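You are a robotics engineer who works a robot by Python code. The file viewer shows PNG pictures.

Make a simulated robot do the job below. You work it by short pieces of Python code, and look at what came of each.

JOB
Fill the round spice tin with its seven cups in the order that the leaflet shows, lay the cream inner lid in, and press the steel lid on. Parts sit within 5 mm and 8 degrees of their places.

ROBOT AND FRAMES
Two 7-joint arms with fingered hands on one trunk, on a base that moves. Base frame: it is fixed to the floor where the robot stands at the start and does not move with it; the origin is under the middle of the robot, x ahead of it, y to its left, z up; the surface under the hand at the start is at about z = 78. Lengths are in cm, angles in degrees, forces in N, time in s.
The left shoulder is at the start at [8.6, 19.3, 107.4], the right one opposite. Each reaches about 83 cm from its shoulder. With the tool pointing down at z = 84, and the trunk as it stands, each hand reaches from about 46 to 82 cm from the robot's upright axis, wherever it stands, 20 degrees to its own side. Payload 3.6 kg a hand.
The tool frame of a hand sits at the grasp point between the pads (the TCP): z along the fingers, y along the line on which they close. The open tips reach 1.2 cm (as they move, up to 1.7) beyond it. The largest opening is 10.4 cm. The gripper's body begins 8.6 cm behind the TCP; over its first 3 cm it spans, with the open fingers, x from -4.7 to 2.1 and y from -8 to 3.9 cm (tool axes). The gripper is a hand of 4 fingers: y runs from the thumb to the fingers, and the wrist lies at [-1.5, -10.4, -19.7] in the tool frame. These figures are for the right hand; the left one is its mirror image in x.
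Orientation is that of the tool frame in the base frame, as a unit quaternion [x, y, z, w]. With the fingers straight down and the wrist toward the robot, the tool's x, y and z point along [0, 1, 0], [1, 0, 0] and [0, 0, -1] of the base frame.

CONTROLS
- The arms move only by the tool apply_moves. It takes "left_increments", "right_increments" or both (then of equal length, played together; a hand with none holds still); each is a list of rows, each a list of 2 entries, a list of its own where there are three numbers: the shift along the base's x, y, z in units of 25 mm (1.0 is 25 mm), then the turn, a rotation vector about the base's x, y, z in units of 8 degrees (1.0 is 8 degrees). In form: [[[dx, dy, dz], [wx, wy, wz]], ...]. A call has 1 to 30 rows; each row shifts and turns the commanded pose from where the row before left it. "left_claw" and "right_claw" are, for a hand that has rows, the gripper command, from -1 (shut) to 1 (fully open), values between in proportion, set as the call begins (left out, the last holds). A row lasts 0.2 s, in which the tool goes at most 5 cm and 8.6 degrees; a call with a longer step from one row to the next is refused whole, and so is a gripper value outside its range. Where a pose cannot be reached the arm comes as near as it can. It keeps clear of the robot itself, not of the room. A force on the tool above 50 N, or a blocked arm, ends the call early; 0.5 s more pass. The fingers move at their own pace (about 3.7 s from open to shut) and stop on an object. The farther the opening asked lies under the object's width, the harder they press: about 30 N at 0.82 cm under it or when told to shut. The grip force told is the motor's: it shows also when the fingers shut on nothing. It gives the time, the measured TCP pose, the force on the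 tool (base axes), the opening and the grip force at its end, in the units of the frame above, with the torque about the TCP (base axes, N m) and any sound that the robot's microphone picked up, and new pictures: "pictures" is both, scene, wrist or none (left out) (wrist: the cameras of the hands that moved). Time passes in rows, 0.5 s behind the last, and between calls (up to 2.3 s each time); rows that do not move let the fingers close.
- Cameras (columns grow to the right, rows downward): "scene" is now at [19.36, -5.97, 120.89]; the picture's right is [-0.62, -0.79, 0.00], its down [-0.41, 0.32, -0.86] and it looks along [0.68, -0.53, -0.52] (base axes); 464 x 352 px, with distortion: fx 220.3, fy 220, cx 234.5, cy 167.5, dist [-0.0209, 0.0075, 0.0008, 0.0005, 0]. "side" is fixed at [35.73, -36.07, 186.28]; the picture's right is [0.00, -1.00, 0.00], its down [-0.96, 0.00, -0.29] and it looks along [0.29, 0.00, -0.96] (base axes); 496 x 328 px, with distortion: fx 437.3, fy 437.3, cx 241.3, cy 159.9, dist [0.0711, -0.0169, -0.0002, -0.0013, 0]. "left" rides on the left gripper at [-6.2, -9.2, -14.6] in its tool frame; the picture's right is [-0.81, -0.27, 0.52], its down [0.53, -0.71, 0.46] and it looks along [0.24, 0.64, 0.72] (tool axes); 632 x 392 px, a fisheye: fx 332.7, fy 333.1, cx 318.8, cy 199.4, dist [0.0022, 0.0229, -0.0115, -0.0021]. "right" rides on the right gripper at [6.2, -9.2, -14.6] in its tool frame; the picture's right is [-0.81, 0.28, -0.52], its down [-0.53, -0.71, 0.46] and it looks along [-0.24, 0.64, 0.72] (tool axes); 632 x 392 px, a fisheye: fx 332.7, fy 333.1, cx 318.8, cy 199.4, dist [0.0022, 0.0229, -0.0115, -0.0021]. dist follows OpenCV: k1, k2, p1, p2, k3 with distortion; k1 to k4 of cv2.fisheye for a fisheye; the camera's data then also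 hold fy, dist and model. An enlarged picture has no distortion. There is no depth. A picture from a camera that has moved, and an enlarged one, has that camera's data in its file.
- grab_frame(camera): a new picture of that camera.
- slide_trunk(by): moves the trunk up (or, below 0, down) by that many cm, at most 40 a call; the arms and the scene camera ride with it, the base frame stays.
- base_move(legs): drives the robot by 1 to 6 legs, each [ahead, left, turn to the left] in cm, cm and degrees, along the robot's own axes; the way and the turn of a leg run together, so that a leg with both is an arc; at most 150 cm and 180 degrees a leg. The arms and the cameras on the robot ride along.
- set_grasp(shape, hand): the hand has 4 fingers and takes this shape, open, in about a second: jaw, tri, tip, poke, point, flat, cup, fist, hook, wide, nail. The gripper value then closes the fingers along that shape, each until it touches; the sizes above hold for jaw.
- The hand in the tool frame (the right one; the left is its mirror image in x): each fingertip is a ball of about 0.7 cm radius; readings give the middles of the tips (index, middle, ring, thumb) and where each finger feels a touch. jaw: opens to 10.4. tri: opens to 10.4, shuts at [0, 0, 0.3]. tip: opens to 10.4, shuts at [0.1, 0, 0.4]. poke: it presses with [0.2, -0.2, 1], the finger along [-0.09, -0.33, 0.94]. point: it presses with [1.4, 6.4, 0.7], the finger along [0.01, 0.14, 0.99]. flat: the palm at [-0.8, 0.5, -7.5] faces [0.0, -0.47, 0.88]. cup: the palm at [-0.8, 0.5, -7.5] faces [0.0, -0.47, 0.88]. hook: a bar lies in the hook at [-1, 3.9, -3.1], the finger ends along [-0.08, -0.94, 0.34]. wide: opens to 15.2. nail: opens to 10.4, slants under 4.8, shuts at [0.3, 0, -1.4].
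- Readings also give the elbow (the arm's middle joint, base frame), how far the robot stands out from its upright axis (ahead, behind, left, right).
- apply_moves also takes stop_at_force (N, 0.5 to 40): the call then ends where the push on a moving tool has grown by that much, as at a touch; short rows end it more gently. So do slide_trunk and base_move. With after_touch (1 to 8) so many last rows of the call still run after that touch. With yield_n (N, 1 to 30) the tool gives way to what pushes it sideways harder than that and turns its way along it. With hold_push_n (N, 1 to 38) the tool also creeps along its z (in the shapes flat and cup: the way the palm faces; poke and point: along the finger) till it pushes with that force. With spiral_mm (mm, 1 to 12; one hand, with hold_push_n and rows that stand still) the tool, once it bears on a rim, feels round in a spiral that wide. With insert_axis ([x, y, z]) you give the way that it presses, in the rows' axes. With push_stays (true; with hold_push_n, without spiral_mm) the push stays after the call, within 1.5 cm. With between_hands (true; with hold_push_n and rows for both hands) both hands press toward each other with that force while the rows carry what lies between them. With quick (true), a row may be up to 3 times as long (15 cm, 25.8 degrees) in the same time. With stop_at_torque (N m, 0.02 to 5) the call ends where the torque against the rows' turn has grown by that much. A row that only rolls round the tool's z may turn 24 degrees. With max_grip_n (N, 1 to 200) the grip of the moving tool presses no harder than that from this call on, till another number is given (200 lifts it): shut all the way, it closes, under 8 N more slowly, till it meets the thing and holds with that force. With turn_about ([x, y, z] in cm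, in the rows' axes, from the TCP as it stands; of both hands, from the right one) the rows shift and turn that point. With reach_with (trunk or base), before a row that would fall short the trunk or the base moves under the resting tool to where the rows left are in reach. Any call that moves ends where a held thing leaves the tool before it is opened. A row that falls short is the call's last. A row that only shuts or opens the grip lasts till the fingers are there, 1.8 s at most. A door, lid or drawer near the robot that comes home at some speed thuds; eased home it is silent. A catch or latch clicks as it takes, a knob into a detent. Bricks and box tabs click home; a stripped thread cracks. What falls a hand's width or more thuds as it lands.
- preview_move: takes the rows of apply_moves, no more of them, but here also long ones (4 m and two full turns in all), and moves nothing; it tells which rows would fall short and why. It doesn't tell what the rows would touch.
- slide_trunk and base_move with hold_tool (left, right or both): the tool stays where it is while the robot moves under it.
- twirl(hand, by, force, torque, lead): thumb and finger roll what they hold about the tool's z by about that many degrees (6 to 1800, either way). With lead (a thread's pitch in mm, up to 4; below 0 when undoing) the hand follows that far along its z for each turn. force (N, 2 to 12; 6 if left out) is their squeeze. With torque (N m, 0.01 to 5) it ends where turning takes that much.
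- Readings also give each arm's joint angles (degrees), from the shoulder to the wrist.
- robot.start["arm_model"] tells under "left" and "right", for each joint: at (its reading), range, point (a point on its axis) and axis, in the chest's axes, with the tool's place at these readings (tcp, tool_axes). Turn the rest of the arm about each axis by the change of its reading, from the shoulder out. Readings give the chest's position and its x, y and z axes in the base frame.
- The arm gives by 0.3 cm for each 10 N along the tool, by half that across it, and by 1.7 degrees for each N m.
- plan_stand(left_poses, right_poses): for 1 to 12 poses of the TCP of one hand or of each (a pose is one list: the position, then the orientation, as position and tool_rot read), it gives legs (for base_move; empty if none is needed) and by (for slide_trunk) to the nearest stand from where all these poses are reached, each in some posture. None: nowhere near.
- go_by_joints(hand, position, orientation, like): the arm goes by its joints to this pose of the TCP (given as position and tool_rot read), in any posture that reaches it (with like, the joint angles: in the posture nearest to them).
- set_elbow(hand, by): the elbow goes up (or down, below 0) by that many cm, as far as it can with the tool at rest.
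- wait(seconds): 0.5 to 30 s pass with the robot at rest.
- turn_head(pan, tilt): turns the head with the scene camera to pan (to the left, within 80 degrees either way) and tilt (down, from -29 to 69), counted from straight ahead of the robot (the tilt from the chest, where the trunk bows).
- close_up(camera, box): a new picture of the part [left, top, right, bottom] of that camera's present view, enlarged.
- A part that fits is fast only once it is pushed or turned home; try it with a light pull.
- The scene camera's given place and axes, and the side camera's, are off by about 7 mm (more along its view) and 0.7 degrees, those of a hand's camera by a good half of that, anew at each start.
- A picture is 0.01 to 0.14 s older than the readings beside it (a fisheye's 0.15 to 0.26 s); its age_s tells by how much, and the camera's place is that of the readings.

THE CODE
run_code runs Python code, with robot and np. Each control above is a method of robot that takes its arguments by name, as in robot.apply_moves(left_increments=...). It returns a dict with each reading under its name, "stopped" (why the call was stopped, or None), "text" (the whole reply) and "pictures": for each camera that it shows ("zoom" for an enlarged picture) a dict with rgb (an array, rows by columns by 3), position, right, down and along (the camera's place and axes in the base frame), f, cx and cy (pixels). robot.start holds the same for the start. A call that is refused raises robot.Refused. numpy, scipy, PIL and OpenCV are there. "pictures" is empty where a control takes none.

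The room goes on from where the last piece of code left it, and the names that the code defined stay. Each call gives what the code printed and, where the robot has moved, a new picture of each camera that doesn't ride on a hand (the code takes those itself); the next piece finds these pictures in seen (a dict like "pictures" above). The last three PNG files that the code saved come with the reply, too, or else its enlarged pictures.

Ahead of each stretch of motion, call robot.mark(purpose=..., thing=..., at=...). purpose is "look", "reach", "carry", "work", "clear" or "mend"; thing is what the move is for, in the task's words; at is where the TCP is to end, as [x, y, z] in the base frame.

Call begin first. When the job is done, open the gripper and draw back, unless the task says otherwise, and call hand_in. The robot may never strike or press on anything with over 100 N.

Request:
begin()

```text
The code runs in /workdir/runs/start0.
t: 0.0
left_position: [48.3, -3.88, 112.0]
left_tool_rot: [0.707, 0.707, -0.001, 0.0]
left_contact_force: [0.0, -0.8, 1.0]
left_wrist_torque: [0.0, -0.02, 0.03]
left_gripper_width: 10.37
left_gripper_force: 0.1
left_shape: jaw
left_fingertips: [[-0.59, 5.74, 0.24], [1.13, 5.89, 0.35], [2.84, 5.96, 0.0], [0.02, -5.86, 0.21]]
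left_joint angles: [140.5, 11.3, -61.9, 98.0, 71.5, -115.2, 77.6]
left_elbow: [38.04, 22.88, 117.4]
right_position: [28.86, -38.97, 106.45]
right_tool_rot: [0.707, 0.707, -0.001, 0.0]
right_contact_force: [0.4, 0.0, 0.6]
right_wrist_torque: [0.0, -0.06, -0.04]
right_gripper_width: 10.37
right_gripper_force: 0.0
right_shape: jaw
right_fingertips: [[0.65, 5.8, 0.34], [-1.12, 5.9, 0.37], [-2.82, 5.89, -0.11], [0.01, -5.95, 0.24]]
right_joint angles: [9.7, 73.3, 87.6, 131.6, 101.2, -114.0, 27.4]
right_elbow: [6.4, -49.84, 102.11]
trunk travel left (down, up): [-30.4, 23.2]
robot x, y, heading: [-0.13, 0.3, -0.2]
stands out: [55.9, 28.3, 29.3, 56.2]
chest position: [6.88, 0.05, 108.57]
chest axes: [[0.8285, 0.0, -0.5599], [0.0, 1.0, 0.0], [0.5599, 0.0, 0.8285]]
head pan, tilt: [-38.0, 31.1]
at 0 s; pictures: scene, side
```

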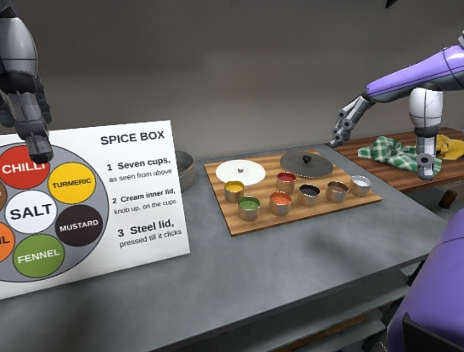

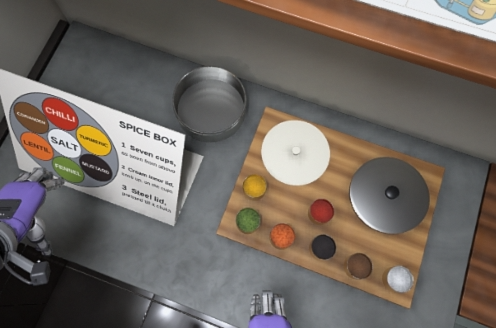

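```python
from PIL import Image
import cv2, json
print(robot.start.keys())
print(robot.start['arm_model'])
def save(p,name):
    Image.fromarray(np.asarray(p['rgb']).astype(np.uint8)).save(name)
Z={}
for k,box in dict(leaf=[0,60,200,230],tin=[160,55,260,150],board=[210,95,450,315]).items():
    r=robot.close_up(camera='side',box=box)
    p=r['pictures']['zoom']; Z[k]=p
    print({a:(b if a!='rgb' else b.shape) for a,b in p.items()})
    save(p,k+'.png')
```

```text
dict_keys(['stopped', 'text', 't', 'left_position', 'left_tool_rot', 'left_contact_force', 'left_wrist_torque', 'left_gripper_width', 'left_gripper_force', 'left_shape', 'left_fingertips', 'left_joint angles', 'left_elbow', 'right_position', 'right_tool_rot', 'right_contact_force', 'right_wrist_torque', 'right_gripper_width', 'right_gripper_force', 'right_shape', 'right_fingertips', 'right_joint angles', 'right_elbow', 'trunk travel left (down, up)', 'robot x, y, heading', 'stands out', 'chest position', 'chest axes', 'head pan, tilt', 'pictures', 'arm_model'])
{'left': {'at': [140.54, 11.31, -61.89, 98.03, 71.53, -115.17, 77.56], 'range': [[-66.0, 170.0], [-23.0, 147.0], [-147.0, 147.0], [2.0, 144.0], [-164.0, 164.0], [-115.0, 115.0], [-172.0, 172.0]], 'point': [[2.0, 12.46, 0.0], [2.0, 19.26, 0.0], [7.83, 21.1, 7.09], [20.7, 22.86, 24.88], [19.28, 14.92, 30.22], [12.65, -2.38, 36.55], [17.85, -2.38, 34.76]], 'axis': [[0.0, -1.0, 0.0], [-0.7721, 0.0, 0.6355], [-0.6231, -0.1961, -0.7571], [0.7398, -0.4619, -0.4892], [0.3383, 0.8839, -0.323], [-0.3173, -0.216, -0.9234], [-0.9457, -0.0004, 0.325]], 'slides': [False, False, False, False, False, False, False], 'tcp': [32.35, -3.88, 26.05], 'tool_axes': [[-0.0005, 1.0, -0.0003], [0.8287, 0.0006, 0.5597], [0.5597, 0.0, -0.8287]]}, 'right': {'at': [9.73, 73.32, 87.56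, 131.56, 101.16, -114.03, 27.43], 'range': [[-66.0, 170.0], [-23.0, 147.0], [-147.0, 147.0], [2.0, 144.0], [-164.0, 164.0], [-115.0, 115.0], [-172.0, 172.0]], 'point': [[2.0, -12.46, 0.0], [2.0, -19.26, 0.0], [2.45, -28.23, -2.65], [3.16, -49.98, -6.06], [1.92, -48.75, 3.45], [-0.47, -40.51, 21.05], [4.73, -40.51, 19.27]], 'axis': [[0.0, -1.0, 0.0], [-0.9856, 0.0, -0.1691], [0.0485, -0.9579, -0.283], [-0.9916, -0.0122, -0.1286], [-0.1218, 0.4208, 0.8989], [0.1496, -0.8876, 0.4357], [0.9458, -0.0001, -0.3247]], 'slides': [False, False, False, False, False, False, False], 'tcp': [19.23, -39.01, 10.56], 'tool_axes': [[0.0001, 1.0, 0.0], [0.8285, -0.0001, 0.5599], [0.5599, 0.0, -0.8285]]}}
{'position': array([ 35.73, -36.07, 186.28]), 'right': array([ 0., -1.,  0.]), 'down': array([-0.9568,  0.    , -0.2907]), 'along': array([ 0.2907,  0.    , -0.9568]), 'f': 837.6, 'cx': 490.1, 'cy': 190.3, 'age_s': 0.061, 'rgb': (324, 496, 3)}
{'position': array([ 35.73, -36.07, 186.28]), 'right': array([ 0., -1.,  0.]), 'down': array([-0.9568,  0.    , -0.2907]), 'along': array([ 0.2907,  0.    , -0.9568]), 'f': 1498.3, 'cx': 354.7, 'cy': 357.9, 'age_s': 0.061, 'rgb': (324, 496, 3)}
{'position': array([ 35.73, -36.07, 186.28]), 'right': array([ 0., -1.,  0.]), 'down': array([-0.9568,  0.    , -0.2907]), 'along': array([ 0.2907,  0.    , -0.9568]), 'f': 649.3, 'cx': 118.3, 'cy': 96.0, 'age_s': 0.061, 'rgb': (324, 496, 3)}
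at 0 s; pictures: leaf.png, tin.png, board.png
```

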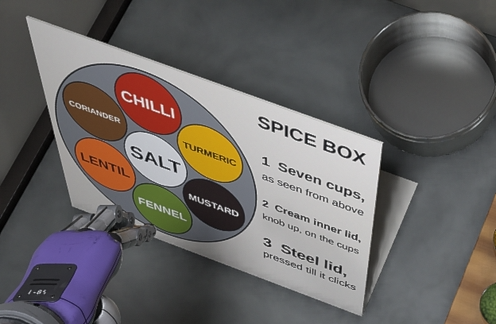

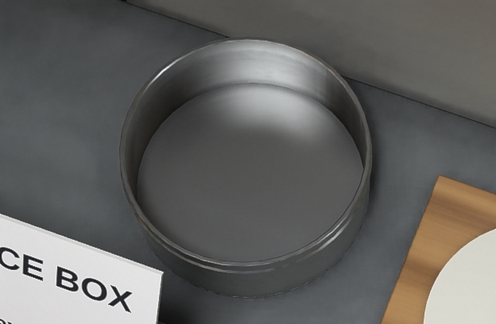

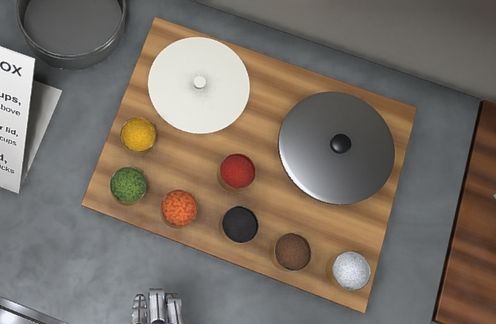

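```python
for k,box in dict(sc_cups=[210,160,300,230],sc_lids=[205,130,345,200],sc_cups2=[290,150,385,220]).items():
    r=robot.close_up(camera='scene',box=box)
    p=r['pictures']['zoom']; Z[k]=p
    print({a:(b if a!='rgb' else b.shape) for a,b in p.items()})
    Image.fromarray(p['rgb']).resize((p['rgb'].shape[1]*2,p['rgb'].shape[0]*2),Image.LANCZOS).save(k+'.png')
```

```text
{'position': array([ 19.36,  -5.97, 120.89]), 'right': array([-0.6153, -0.7883,  0.    ]), 'down': array([-0.4071,  0.3178, -0.8563]), 'along': array([ 0.675 , -0.5269, -0.5165]), 'f': 1111.6, 'cx': 128.4, 'cy': 37.9, 'age_s': 0.043, 'rgb': (354, 464, 3)}
{'position': array([ 19.36,  -5.97, 120.89]), 'right': array([-0.6153, -0.7883,  0.    ]), 'down': array([-0.4071,  0.3178, -0.8563]), 'along': array([ 0.675 , -0.5269, -0.5165]), 'f': 727.2, 'cx': 97.5, 'cy': 185.6, 'age_s': 0.043, 'rgb': (354, 464, 3)}
{'position': array([ 19.36,  -5.97, 120.89]), 'right': array([-0.6153, -0.7883,  0.    ]), 'down': array([-0.4071,  0.3178, -0.8563]), 'along': array([ 0.675 , -0.5269, -0.5165]), 'f': 1064.5, 'cx': -268.8, 'cy': 92.1, 'age_s': 0.043, 'rgb': (354, 464, 3)}
at 0 s; pictures: sc_cups.png, sc_lids.png, sc_cups2.png
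```

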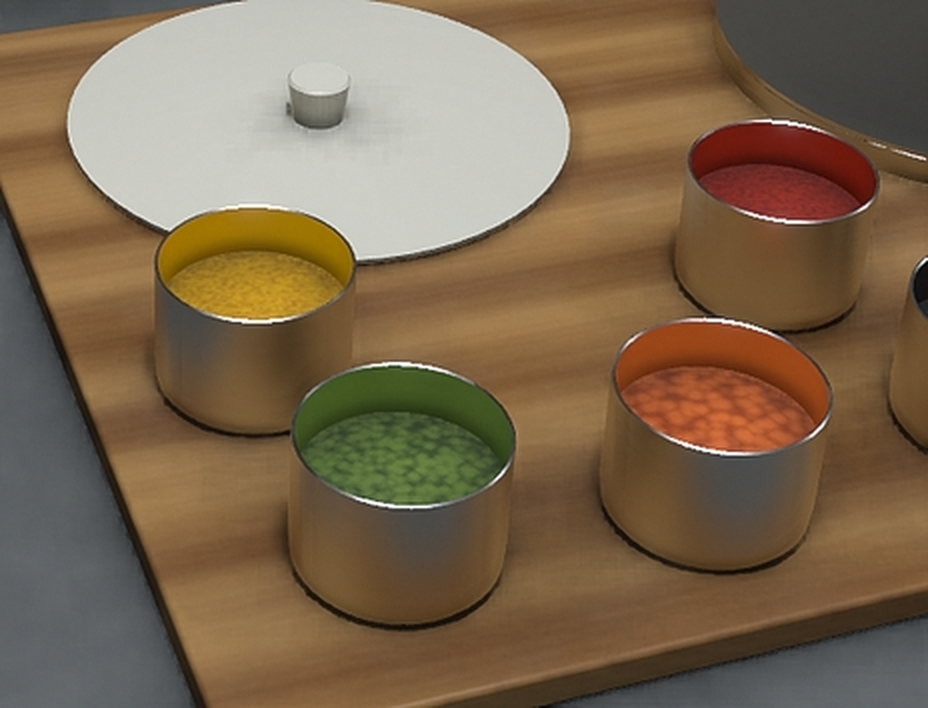

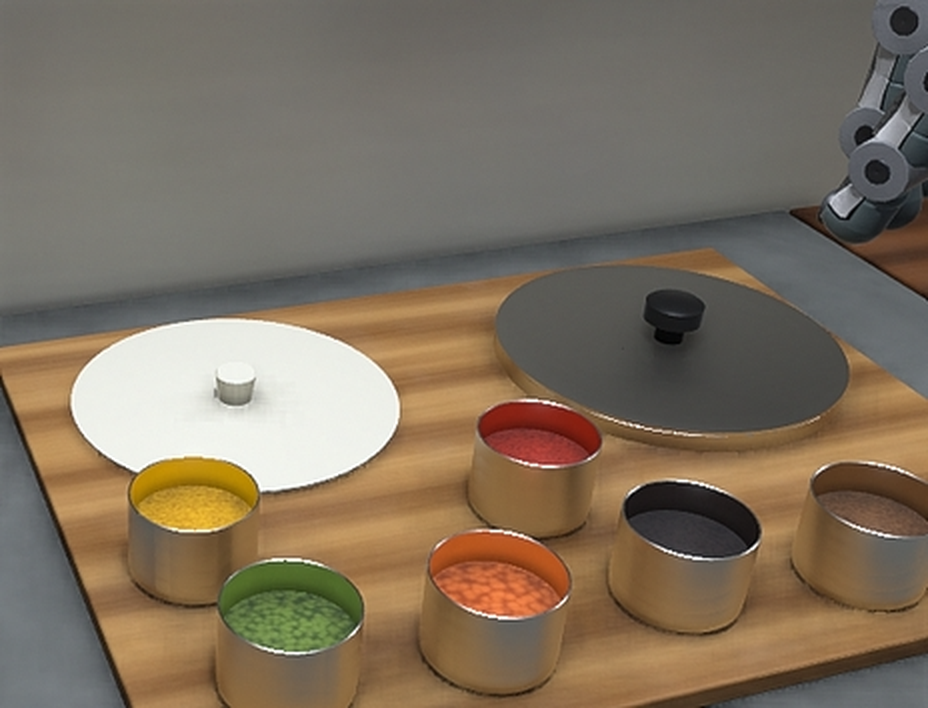

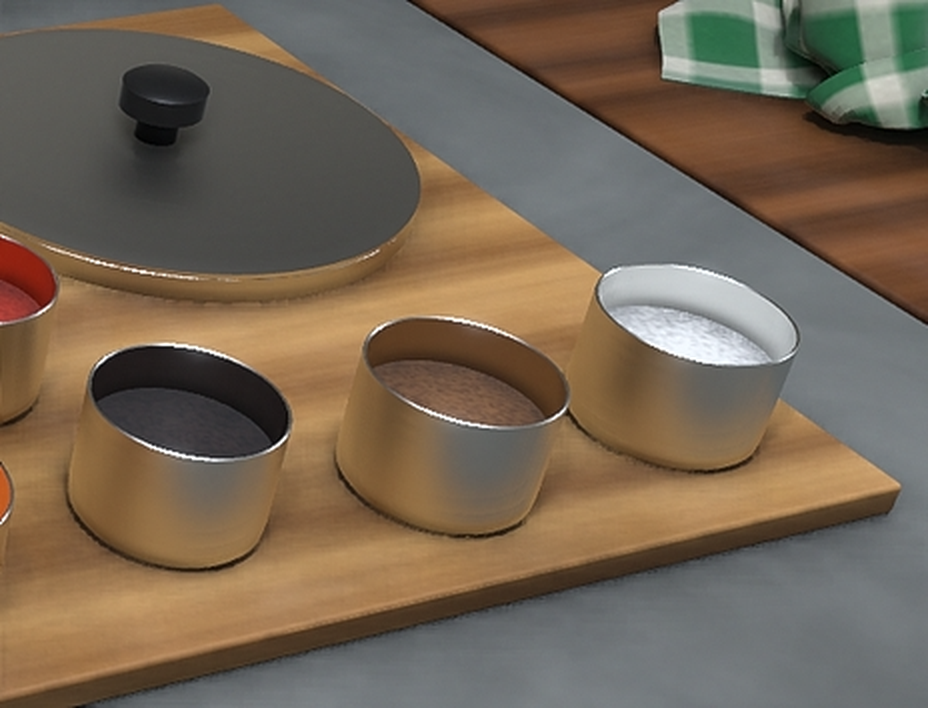

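```python
def zoom(cam,box,name=None,scale=2):
    r=robot.close_up(camera=cam,box=[float(b) for b in box])
    p=r['pictures']['zoom']
    if name:
        Z[name]=p
        Image.fromarray(p['rgb']).resize((p['rgb'].shape[1]*scale,p['rgb'].shape[0]*scale),Image.LANCZOS).save(name+'.png')
    return p
def ray(p,u,v):
    d=np.array(p['right'])*(u-p['cx'])/p['f']+np.array(p['down'])*(v-p['cy'])/p.get('fy',p['f'])+np.array(p['along'])
    return np.array(p['position'],float),d/np.linalg.norm(d)
def onz(p,u,v,z):
    o,d=ray(p,u,v); return o+d*(z-o[2])/d[2]
def proj(p,P):
    P=np.atleast_2d(P)-np.array(p['position'])
    x=P@np.array(p['right']);y=P@np.array(p['down']);z=P@np.array(p['along'])
    return np.stack([p['cx']+p['f']*x/z,p['cy']+p.get('fy',p['f'])*y/z],1)
def tri(*rs):
    A=np.zeros((3,3));b=np.zeros(3)
    for o,d in rs:
        M=np.eye(3)-np.outer(d,d);A+=M;b+=M@o
    X=np.linalg.solve(A,b)
    return X,[np.linalg.norm(np.cross(X-o,d)) for o,d in rs]
zoom('side',[225,168,345,248],'s_c1')
zoom('side',[305,220,425,300],'s_c2')
zoom('scene',[150,135,215,200],'sc_tin')
print(tri(ray(Z['board'],199,82),ray(Z['sc_cups'],319/2,77/2)))
print(tri(ray(Z['board'],138,133),ray(Z['sc_cups'],256/2,263/2)))
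print(tri(ray(Z['board'],128,184),ray(Z['sc_cups'],403/2,434/2)))
print(tri(ray(Z['board'],351,271),ray(Z['sc_cups2'],698/2,316/2)))
print(tri(ray(Z['board'],365,313),ray(Z['sc_cups2'],899/2,487/2)))
print(robot.start['pictures']['scene'].keys())
```

```text
(array([ 70.89687708, -49.62034407,  80.03379117]), [np.float64(0.49710020073551525), np.float64(0.4971002007355048)])
(array([ 61.24630447, -39.06992523,  82.15430744]), [np.float64(0.3476112712949954), np.float64(0.3476112712949949)])
(array([ 52.81256709, -37.42038444,  82.1006829 ]), [np.float64(0.3205532200559097), np.float64(0.3205532200559173)])
(array([ 39.22758587, -72.14013347,  81.8846415 ]), [np.float64(0.20041416103348672), np.float64(0.2004141610334759)])
(array([ 32.94014226, -75.28396993,  77.30801264]), [np.float64(0.22483780153397587), np.float64(0.2248378015339655)])
dict_keys(['position', 'right', 'down', 'along', 'f', 'cx', 'cy', 'fy', 'dist', 'model', 'age_s', 'rgb'])
at 0 s; pictures: s_c1.png, s_c2.png, sc_tin.png
```

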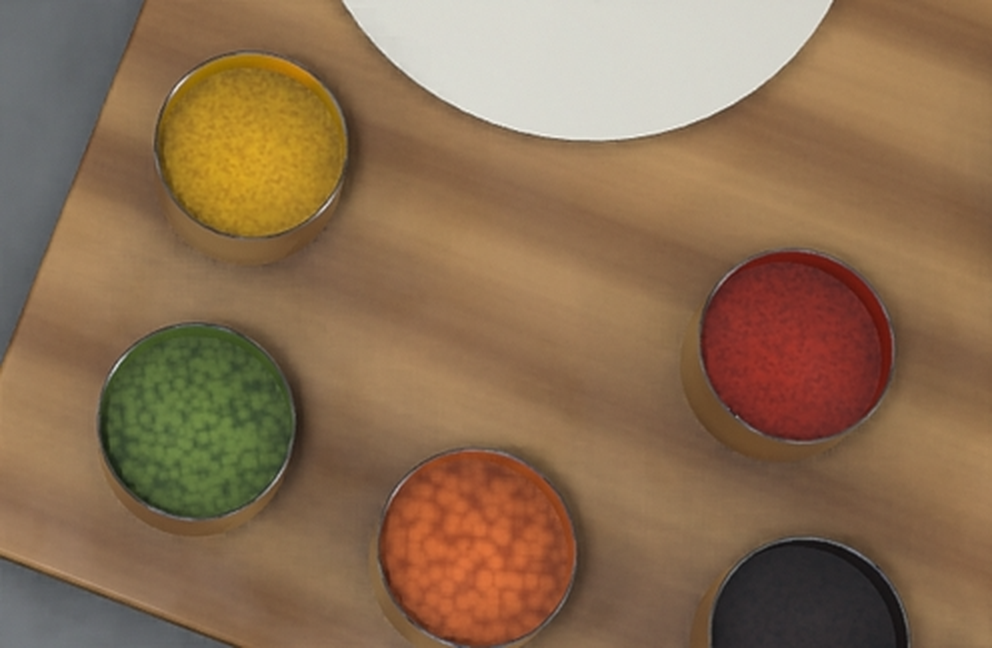

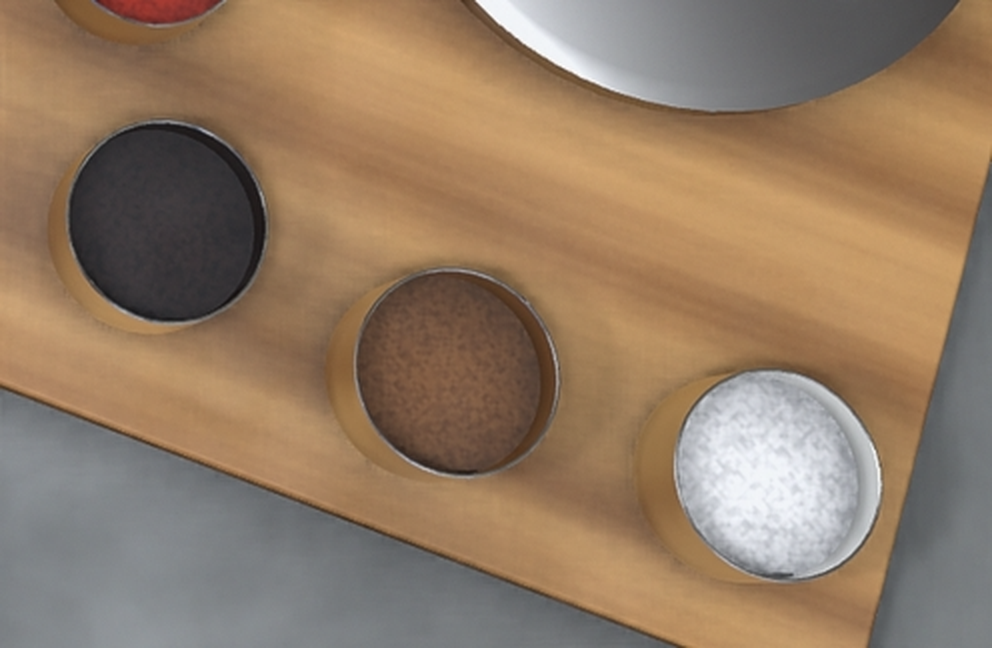

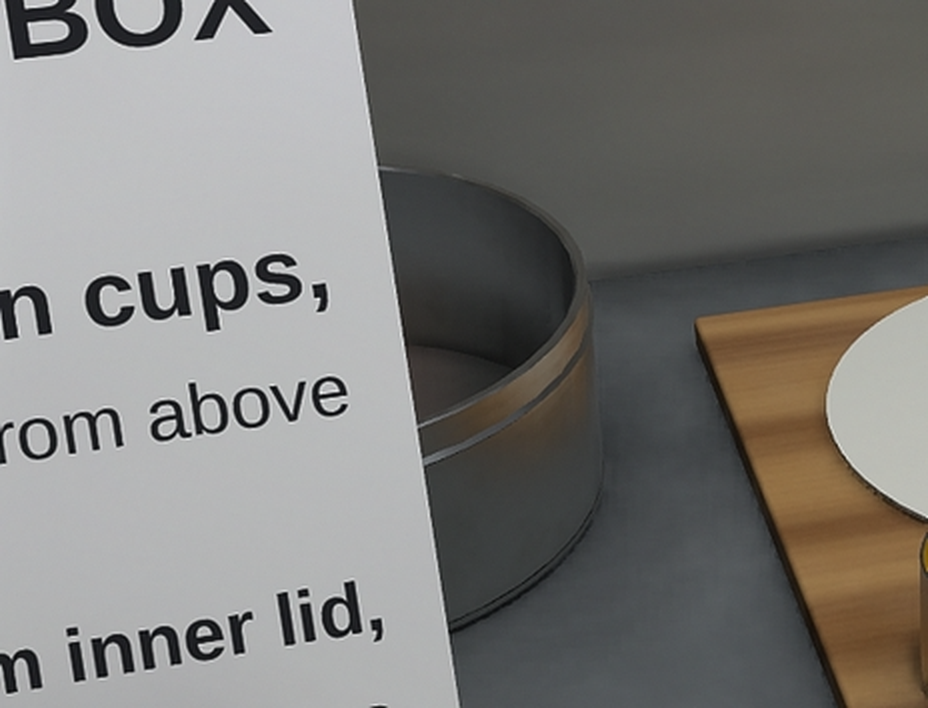

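```python
from scipy.optimize import least_squares
from scipy.spatial.transform import Rotation as Rot
def ray(p,u,v):
    K=np.array([[p['f'],0,p['cx']],[0,p.get('fy',p['f']),p['cy']],[0,0,1.]])
    if 'dist' in p and p['dist'] is not None:
        pt=np.array([[[u,v]]],float)
        if len(p['dist'])==4: x,y=cv2.fisheye.undistortPoints(pt,K,np.array(p['dist'],float))[0,0]
        else: x,y=cv2.undistortPoints(pt,K,np.array(p['dist'],float))[0,0]
    else: x,y=(u-K[0,2])/K[0,0],(v-K[1,2])/K[1,1]
    d=np.array(p['right'])*x+np.array(p['down'])*y+np.array(p['along'])
    return np.array(p['position'],float),d/np.linalg.norm(d)
def proj(p,P):
    P=np.atleast_2d(P)-np.array(p['position'])
    C=np.stack([P@np.array(p['right']),P@np.array(p['down']),P@np.array(p['along'])],1)
    K=np.array([[p['f'],0,p['cx']],[0,p.get('fy',p['f']),p['cy']],[0,0,1.]])
    if 'dist' in p and p['dist'] is not None:
        if len(p['dist'])==4: return cv2.fisheye.projectPoints(C[None],np.zeros(3),np.zeros(3),K,np.array(p['dist'],float))[0][0]
        return cv2.projectPoints(C,np.zeros(3),np.zeros(3),K,np.array(p['dist'],float))[0][:,0]
    return np.stack([K[0,2]+K[0,0]*C[:,0]/C[:,2],K[1,2]+K[1,1]*C[:,1]/C[:,2]],1)
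S0=robot.start['pictures']['side'];C0=robot.start['pictures']['scene']
print('leaf top right',tri(ray(S0,184.5,134),ray(C0,171,121)))
print('leaf bottom right',tri(ray(S0,174,225),ray(C0,190,253)))
print('leaf top left',onz(Z['leaf'],26,15,101))
print('leaf foot rear right',onz(S0,203,156,76.5))
print('counter front',onz(S0,55,257,76.5),onz(S0,236,327,76.5),onz(C0,460,238,76.5),onz(C0,200,352,76.5))
print('counter back',onz(S0,70,21,76.5),onz(S0,480,163,76.5))
print('board',[onz(S0,*q,77.8).round(1) for q in [(267,107),(444,168),(410,308),(218,234)]])
def fitc(P):
    P=np.array(P)[:,:2]
    A=np.c_[2*P,np.ones(len(P))];s=np.linalg.lstsq(A,(P**2).sum(1),rcond=None)[0]
    r=np.sqrt(s[2]+s[0]**2+s[1]**2);return s[:2].round(2),round(r,2),(np.linalg.norm(P-s[:2],axis=1)-r).round(2)
for z in (82,83,84): print('tin',z,fitc([onz(Z['tin'],*q,z) for q in [(120,150),(250,38),(372,145),(245,267)]]))
print('tin floor',fitc([onz(Z['tin'],*q,76.8) for q in [(137,180),(252,83),(363,170),(180,105)]]))
print('cream',fitc([onz(Z['board'],*q,78.2) for q in [(148,85),(199,37),(250,85),(199,133)]]))
print('steel',fitc([onz(Z['board'],*q,79.2) for q in [(279,147),(335,91),(395,149),(338,204)]]))
print('yellow',fitc([onz(Z['s_c1'],q[0]/2,q[1]/2,82) for q in [(154,145),(250,50),(349,143),(252,238)]]))
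for c in ('left','right'):
    p=robot.grab_frame(camera=c)['pictures'][c]; save(p,c+'.png')
Image.fromarray(S0['rgb']).resize((992,656),Image.LANCZOS).save('side2.png')
```

```text
leaf top right (array([ 66.24550136, -24.50747801, 104.06998213]), [np.float64(0.24666572370980722), np.float64(0.24666572370979198)])
leaf bottom right (array([ 52.29125194, -18.91396028,  76.77939598]), [np.float64(0.44769939602009123), np.float64(0.44769939602009234)])
leaf top left [ 82.45974547  16.66920068 101.        ]
leaf foot rear right [ 70.15525157 -26.00276844  76.5       ]
counter front [44.50511295  9.01211315 76.5       ] [ 28.38105299 -34.85383025  76.5       ] [ 14.0868742  -75.37583006  76.5       ] [ 34.65978167 -10.71876671  76.5       ]
counter back [110.43008956  12.68695303  76.5       ] [ 68.2436474  -97.52171889  76.5       ]
board [array([ 83.6, -43. ,  77.8]), array([ 66.5, -87.7,  77.8]), array([ 32.8, -75.2,  77.8]), array([ 49.6, -30.3,  77.8])]
tin 82 (array([ 83.94, -27.82]), np.float64(9.53), array([ 0.04, -0.05,  0.05, -0.04]))
tin 83 (array([ 83.48, -27.9 ]), np.float64(9.44), array([ 0.04, -0.05,  0.04, -0.04]))
tin 84 (array([ 83.01, -27.98]), np.float64(9.35), array([ 0.04, -0.04,  0.04, -0.04]))
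tin floor (array([ 83.27, -27.8 ]), np.float64(9.01), array([-0.03, -0.05,  0.01,  0.07]))
cream (array([ 70.78, -50.18]), np.float64(8.87), array([ 0.05, -0.05,  0.05, -0.05]))
steel (array([ 59.45, -72.87]), np.float64(9.74), array([ 0.01, -0.01,  0.01, -0.01]))
yellow (array([ 60.84, -39.37]), np.float64(2.92), array([ 0.02, -0.01,  0.01, -0.02]))
at 0 s; pictures: left.png, right.png, side2.png
```

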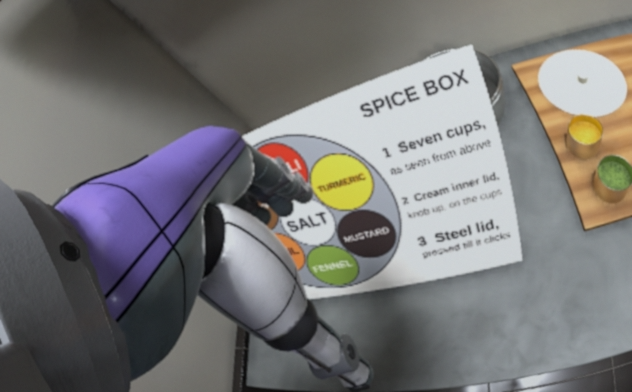

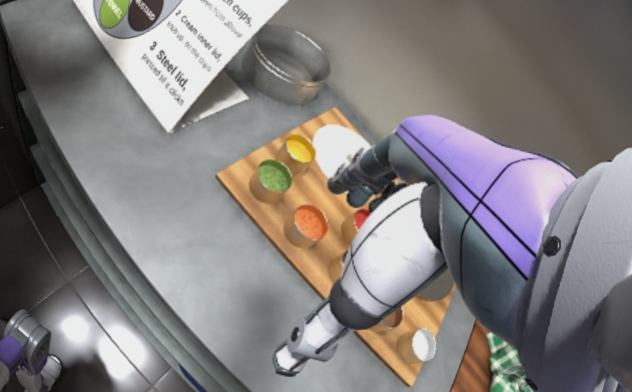

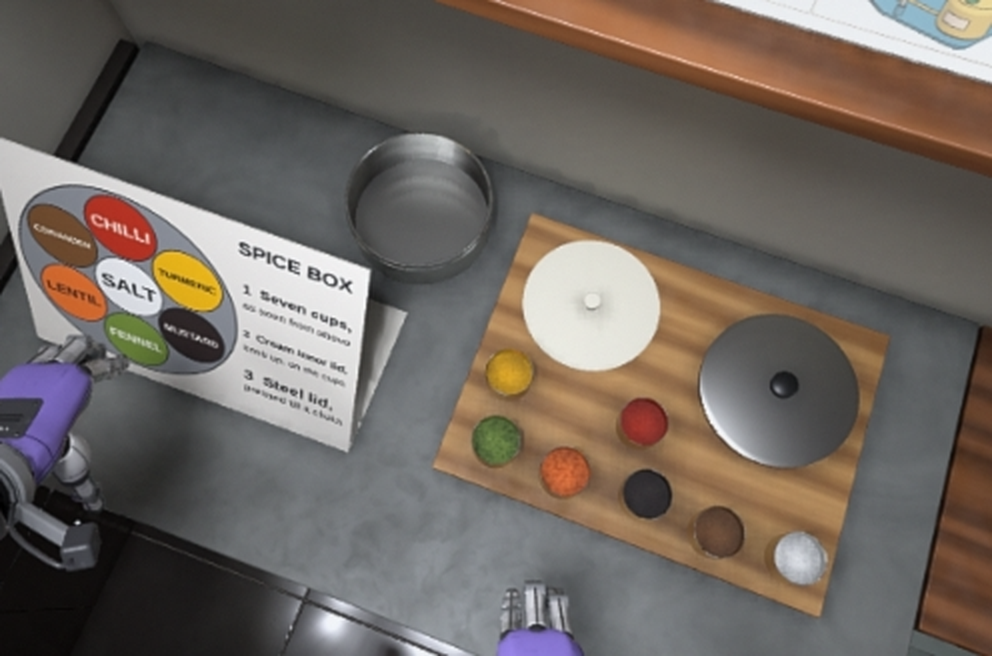

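```python
TH=np.radians(-20.6)
U=np.array([np.cos(TH),np.sin(TH),0]);V=np.array([-np.sin(TH),np.cos(TH),0]);ZZ=np.array([0,0,1.])
def W(u,v,z): return u*U+v*V+z*ZZ
def C(P): P=np.array(P,float); return np.stack([P@U,P@V,P@ZZ],-1)
def Rtool(psi,tilt=0):
    a=TH+np.radians(psi); y=np.array([np.cos(a),np.sin(a),0]); z=np.array([0,0,-1.]); x=np.cross(y,z)
    return Rot.from_matrix(np.c_[x,y,z])*Rot.from_rotvec([np.radians(tilt),0,0])
def pose(u,v,z,psi,tilt=0): return [float(x) for x in list(W(u,v,z))+list(Rtool(psi,tilt).as_quat())]
pr=robot.grab_frame(camera='right')['pictures']['right']
print('wheel',onz(pr,50,340,10),onz(pr,20,312,10),onz(pr,55,375,5))
print('counter edge/under',[C(onz(pr,*q)).round(1) for q in [(60,205,76.5),(130,300,76.5),(100,310,0),(60,240,0)]])
for nm,q in dict(yellow=(138,133),green=(128,184),orange=(179,207),red=(238,170),black=(240,223),brown=(293,251),white=(351,271)).items():
    print(nm,C(onz(Z['board'],*q,82)).round(1))
print('cream',C([70.8,-50.2,78]),'steel',C([59.45,-72.9,79]),'tin',C([83.3,-27.9,83]))
for psi in (0,30,60,90):
    print(psi,robot.plan_stand(right_poses=[pose(91,3,81,psi),pose(89,7,81,psi),pose(91,3,90,psi)])['text'])
    print(psi,robot.plan_stand(right_poses=[pose(91,3,81,psi),pose(89,7,81,psi),pose(91,3,90,psi),pose(60,-54,81,0),pose(60,-17,81,psi)])['text'])
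print(robot.plan_stand(left_poses=[pose(91,3,81,30),pose(89,7,81,30),pose(91,3,90,30)])['text'])
zoom('right',[0,230,240,392],'base1')
zoom('side',[200,0,496,120],'wall1')
```

```text
wheel [13.68703469 -7.68772937 10.        ] [15.04256781  5.17736918 10.        ] [  4.61850469 -13.23178257   5.        ]
counter edge/under [array([35.2, -1.1, 76.5]), array([ 35.8, -17.5,  76.5]), array([35.2, -3.1,  0. ]), array([37.5, 25.8,  0. ])]
yellow [ 71.  -15.3  82. ]
green [ 62.5 -16.7  82. ]
orange [ 61.9 -25.6  82. ]
red [ 70.9 -32.6  82. ]
black [ 62.9 -35.5  82. ]
brown [ 61.7 -44.6  82. ]
white [ 61.9 -53.8  82. ]
cream [ 83.93546588 -22.07979999  78.        ] steel [ 81.29799557 -47.32175416  79.        ] tin [87.79014132  3.19234826 83.        ]
0 legs: [[15.0, 7.5, 0.0], [0.0, 0.0, 30.0]]
by: -10.0
0 legs: [[7.5, -7.5, 0.0], [0.0, 0.0, 30.0]]
by: -20.0
30 legs: [[7.5, -15.0, 0.0], [0.0, 0.0, 30.0]]
by: -10.0
30 legs: [[7.5, -7.5, 0.0], [0.0, 0.0, 30.0]]
by: -10.0
60 legs: [[7.5, -15.0, 0.0], [0.0, 0.0, 30.0]]
by: -10.0
60 legs: [[7.5, -15.0, 0.0], [0.0, 0.0, 30.0]]
by: -10.0
90 legs: None
by: None
90 legs: None
by: None
legs: [[7.5, -15.0, 0.0], [0.0, 0.0, -60.0]]
by: -10.0
at 0 s; pictures: scene, side, base1.png, wall1.png
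```

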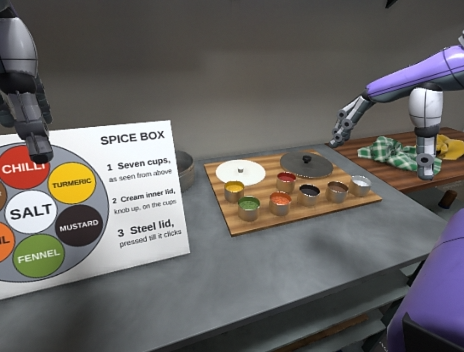

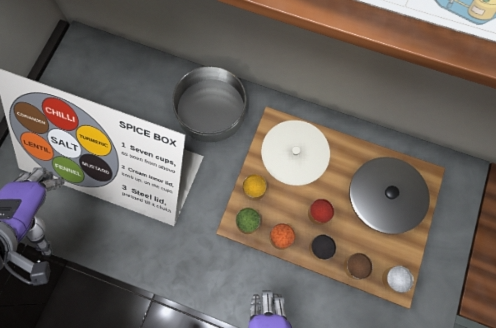

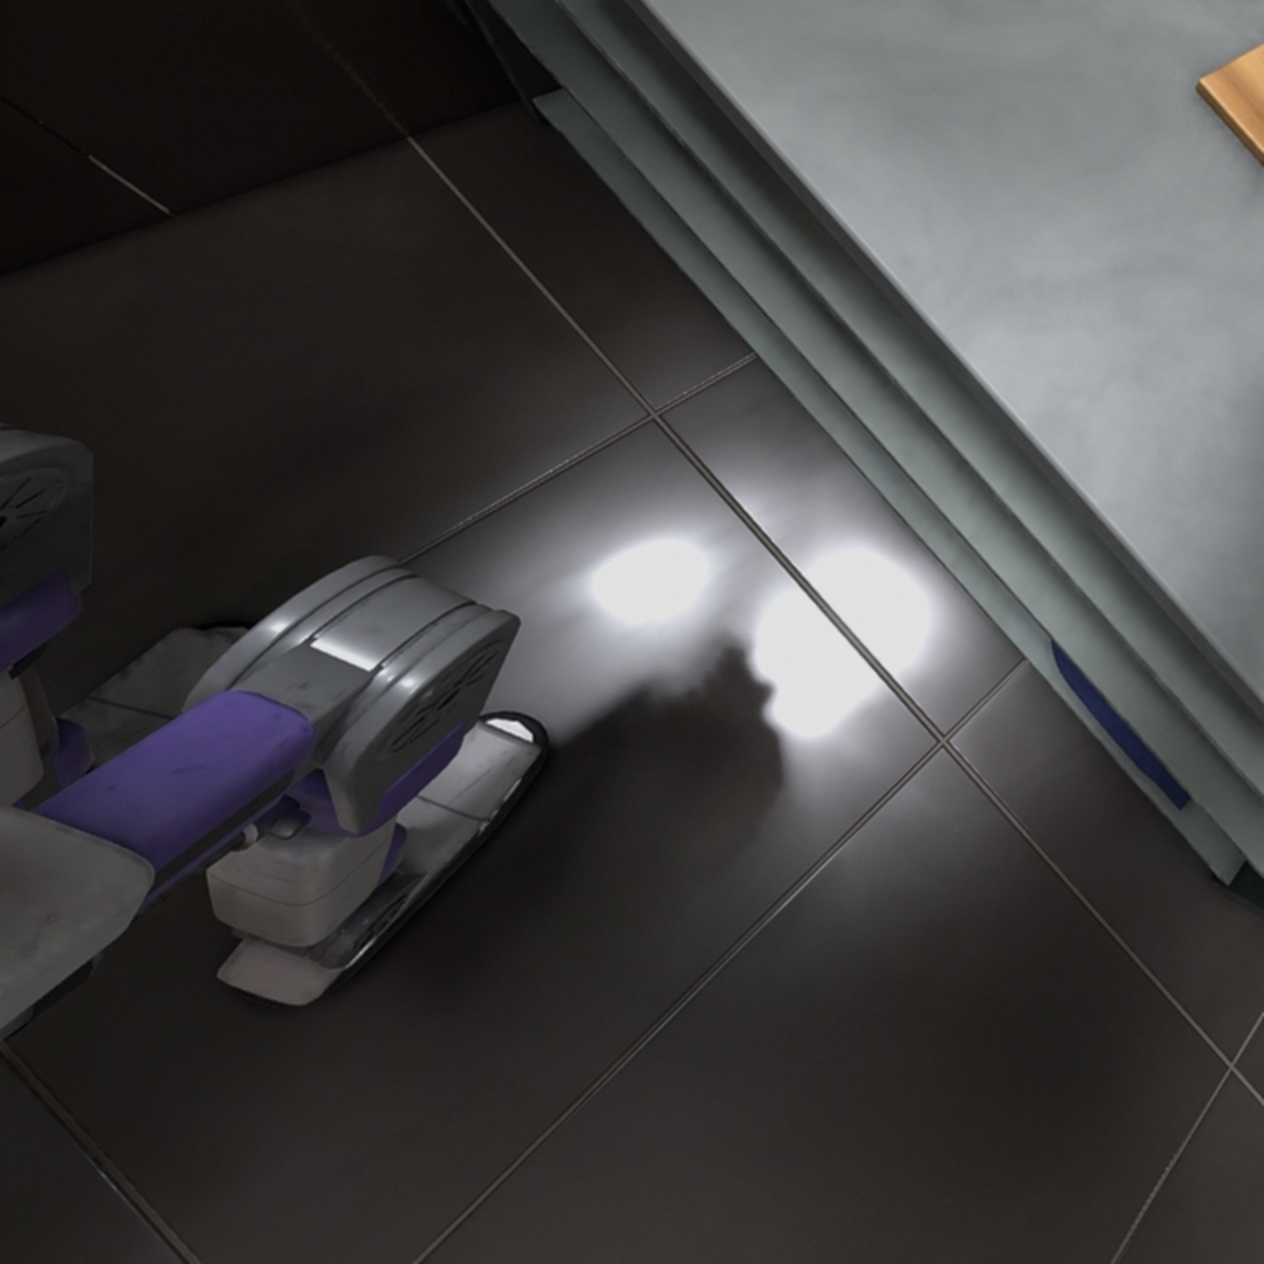

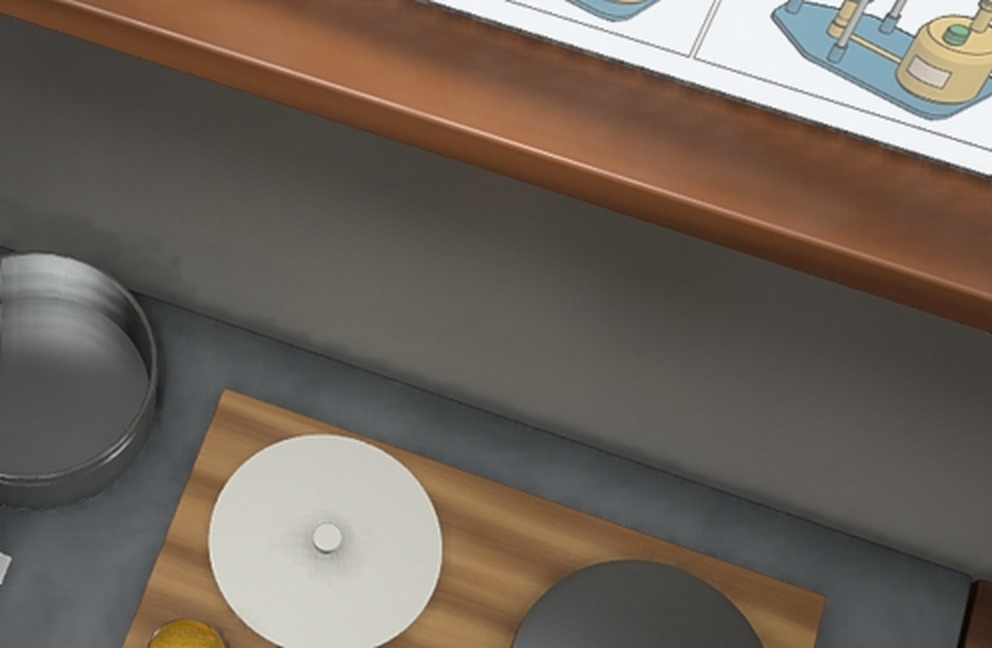

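```python
zoom('scene',[315,40,464,190],'h1')
zoom('side',[0,160,110,300],'h2')
zoom('scene',[0,40,110,175],'h3')
def onu(p,a,b,u):
    o,d=ray(p,a,b); return C(o+d*(u-o@U)/(d@U))
print('bracket',onu(C0,388,6,99))
for u in (74,79,84): print('shelf',onu(S0,350,42,u))
for z in (30,35,40): print('knee',onz(Z['base1'],517/2,615/2,z))
print('toe',onz(Z['base1'],540/2,722/2,2))
```

```text
bracket [ 99.         -83.29581875 130.74993592]
shelf [ 74.         -22.98994226 145.33763762]
shelf [ 79.         -23.31250875 137.99072847]
shelf [ 84.         -23.63507525 130.64381932]
knee [ 16.70092439 -11.13023095  30.        ]
knee [ 16.85707235 -12.31513554  35.        ]
knee [ 17.0132203  -13.50004012  40.        ]
toe [  9.82065117 -11.84742843   2.        ]
at 0 s; pictures: h1.png, h2.png, h3.png
```

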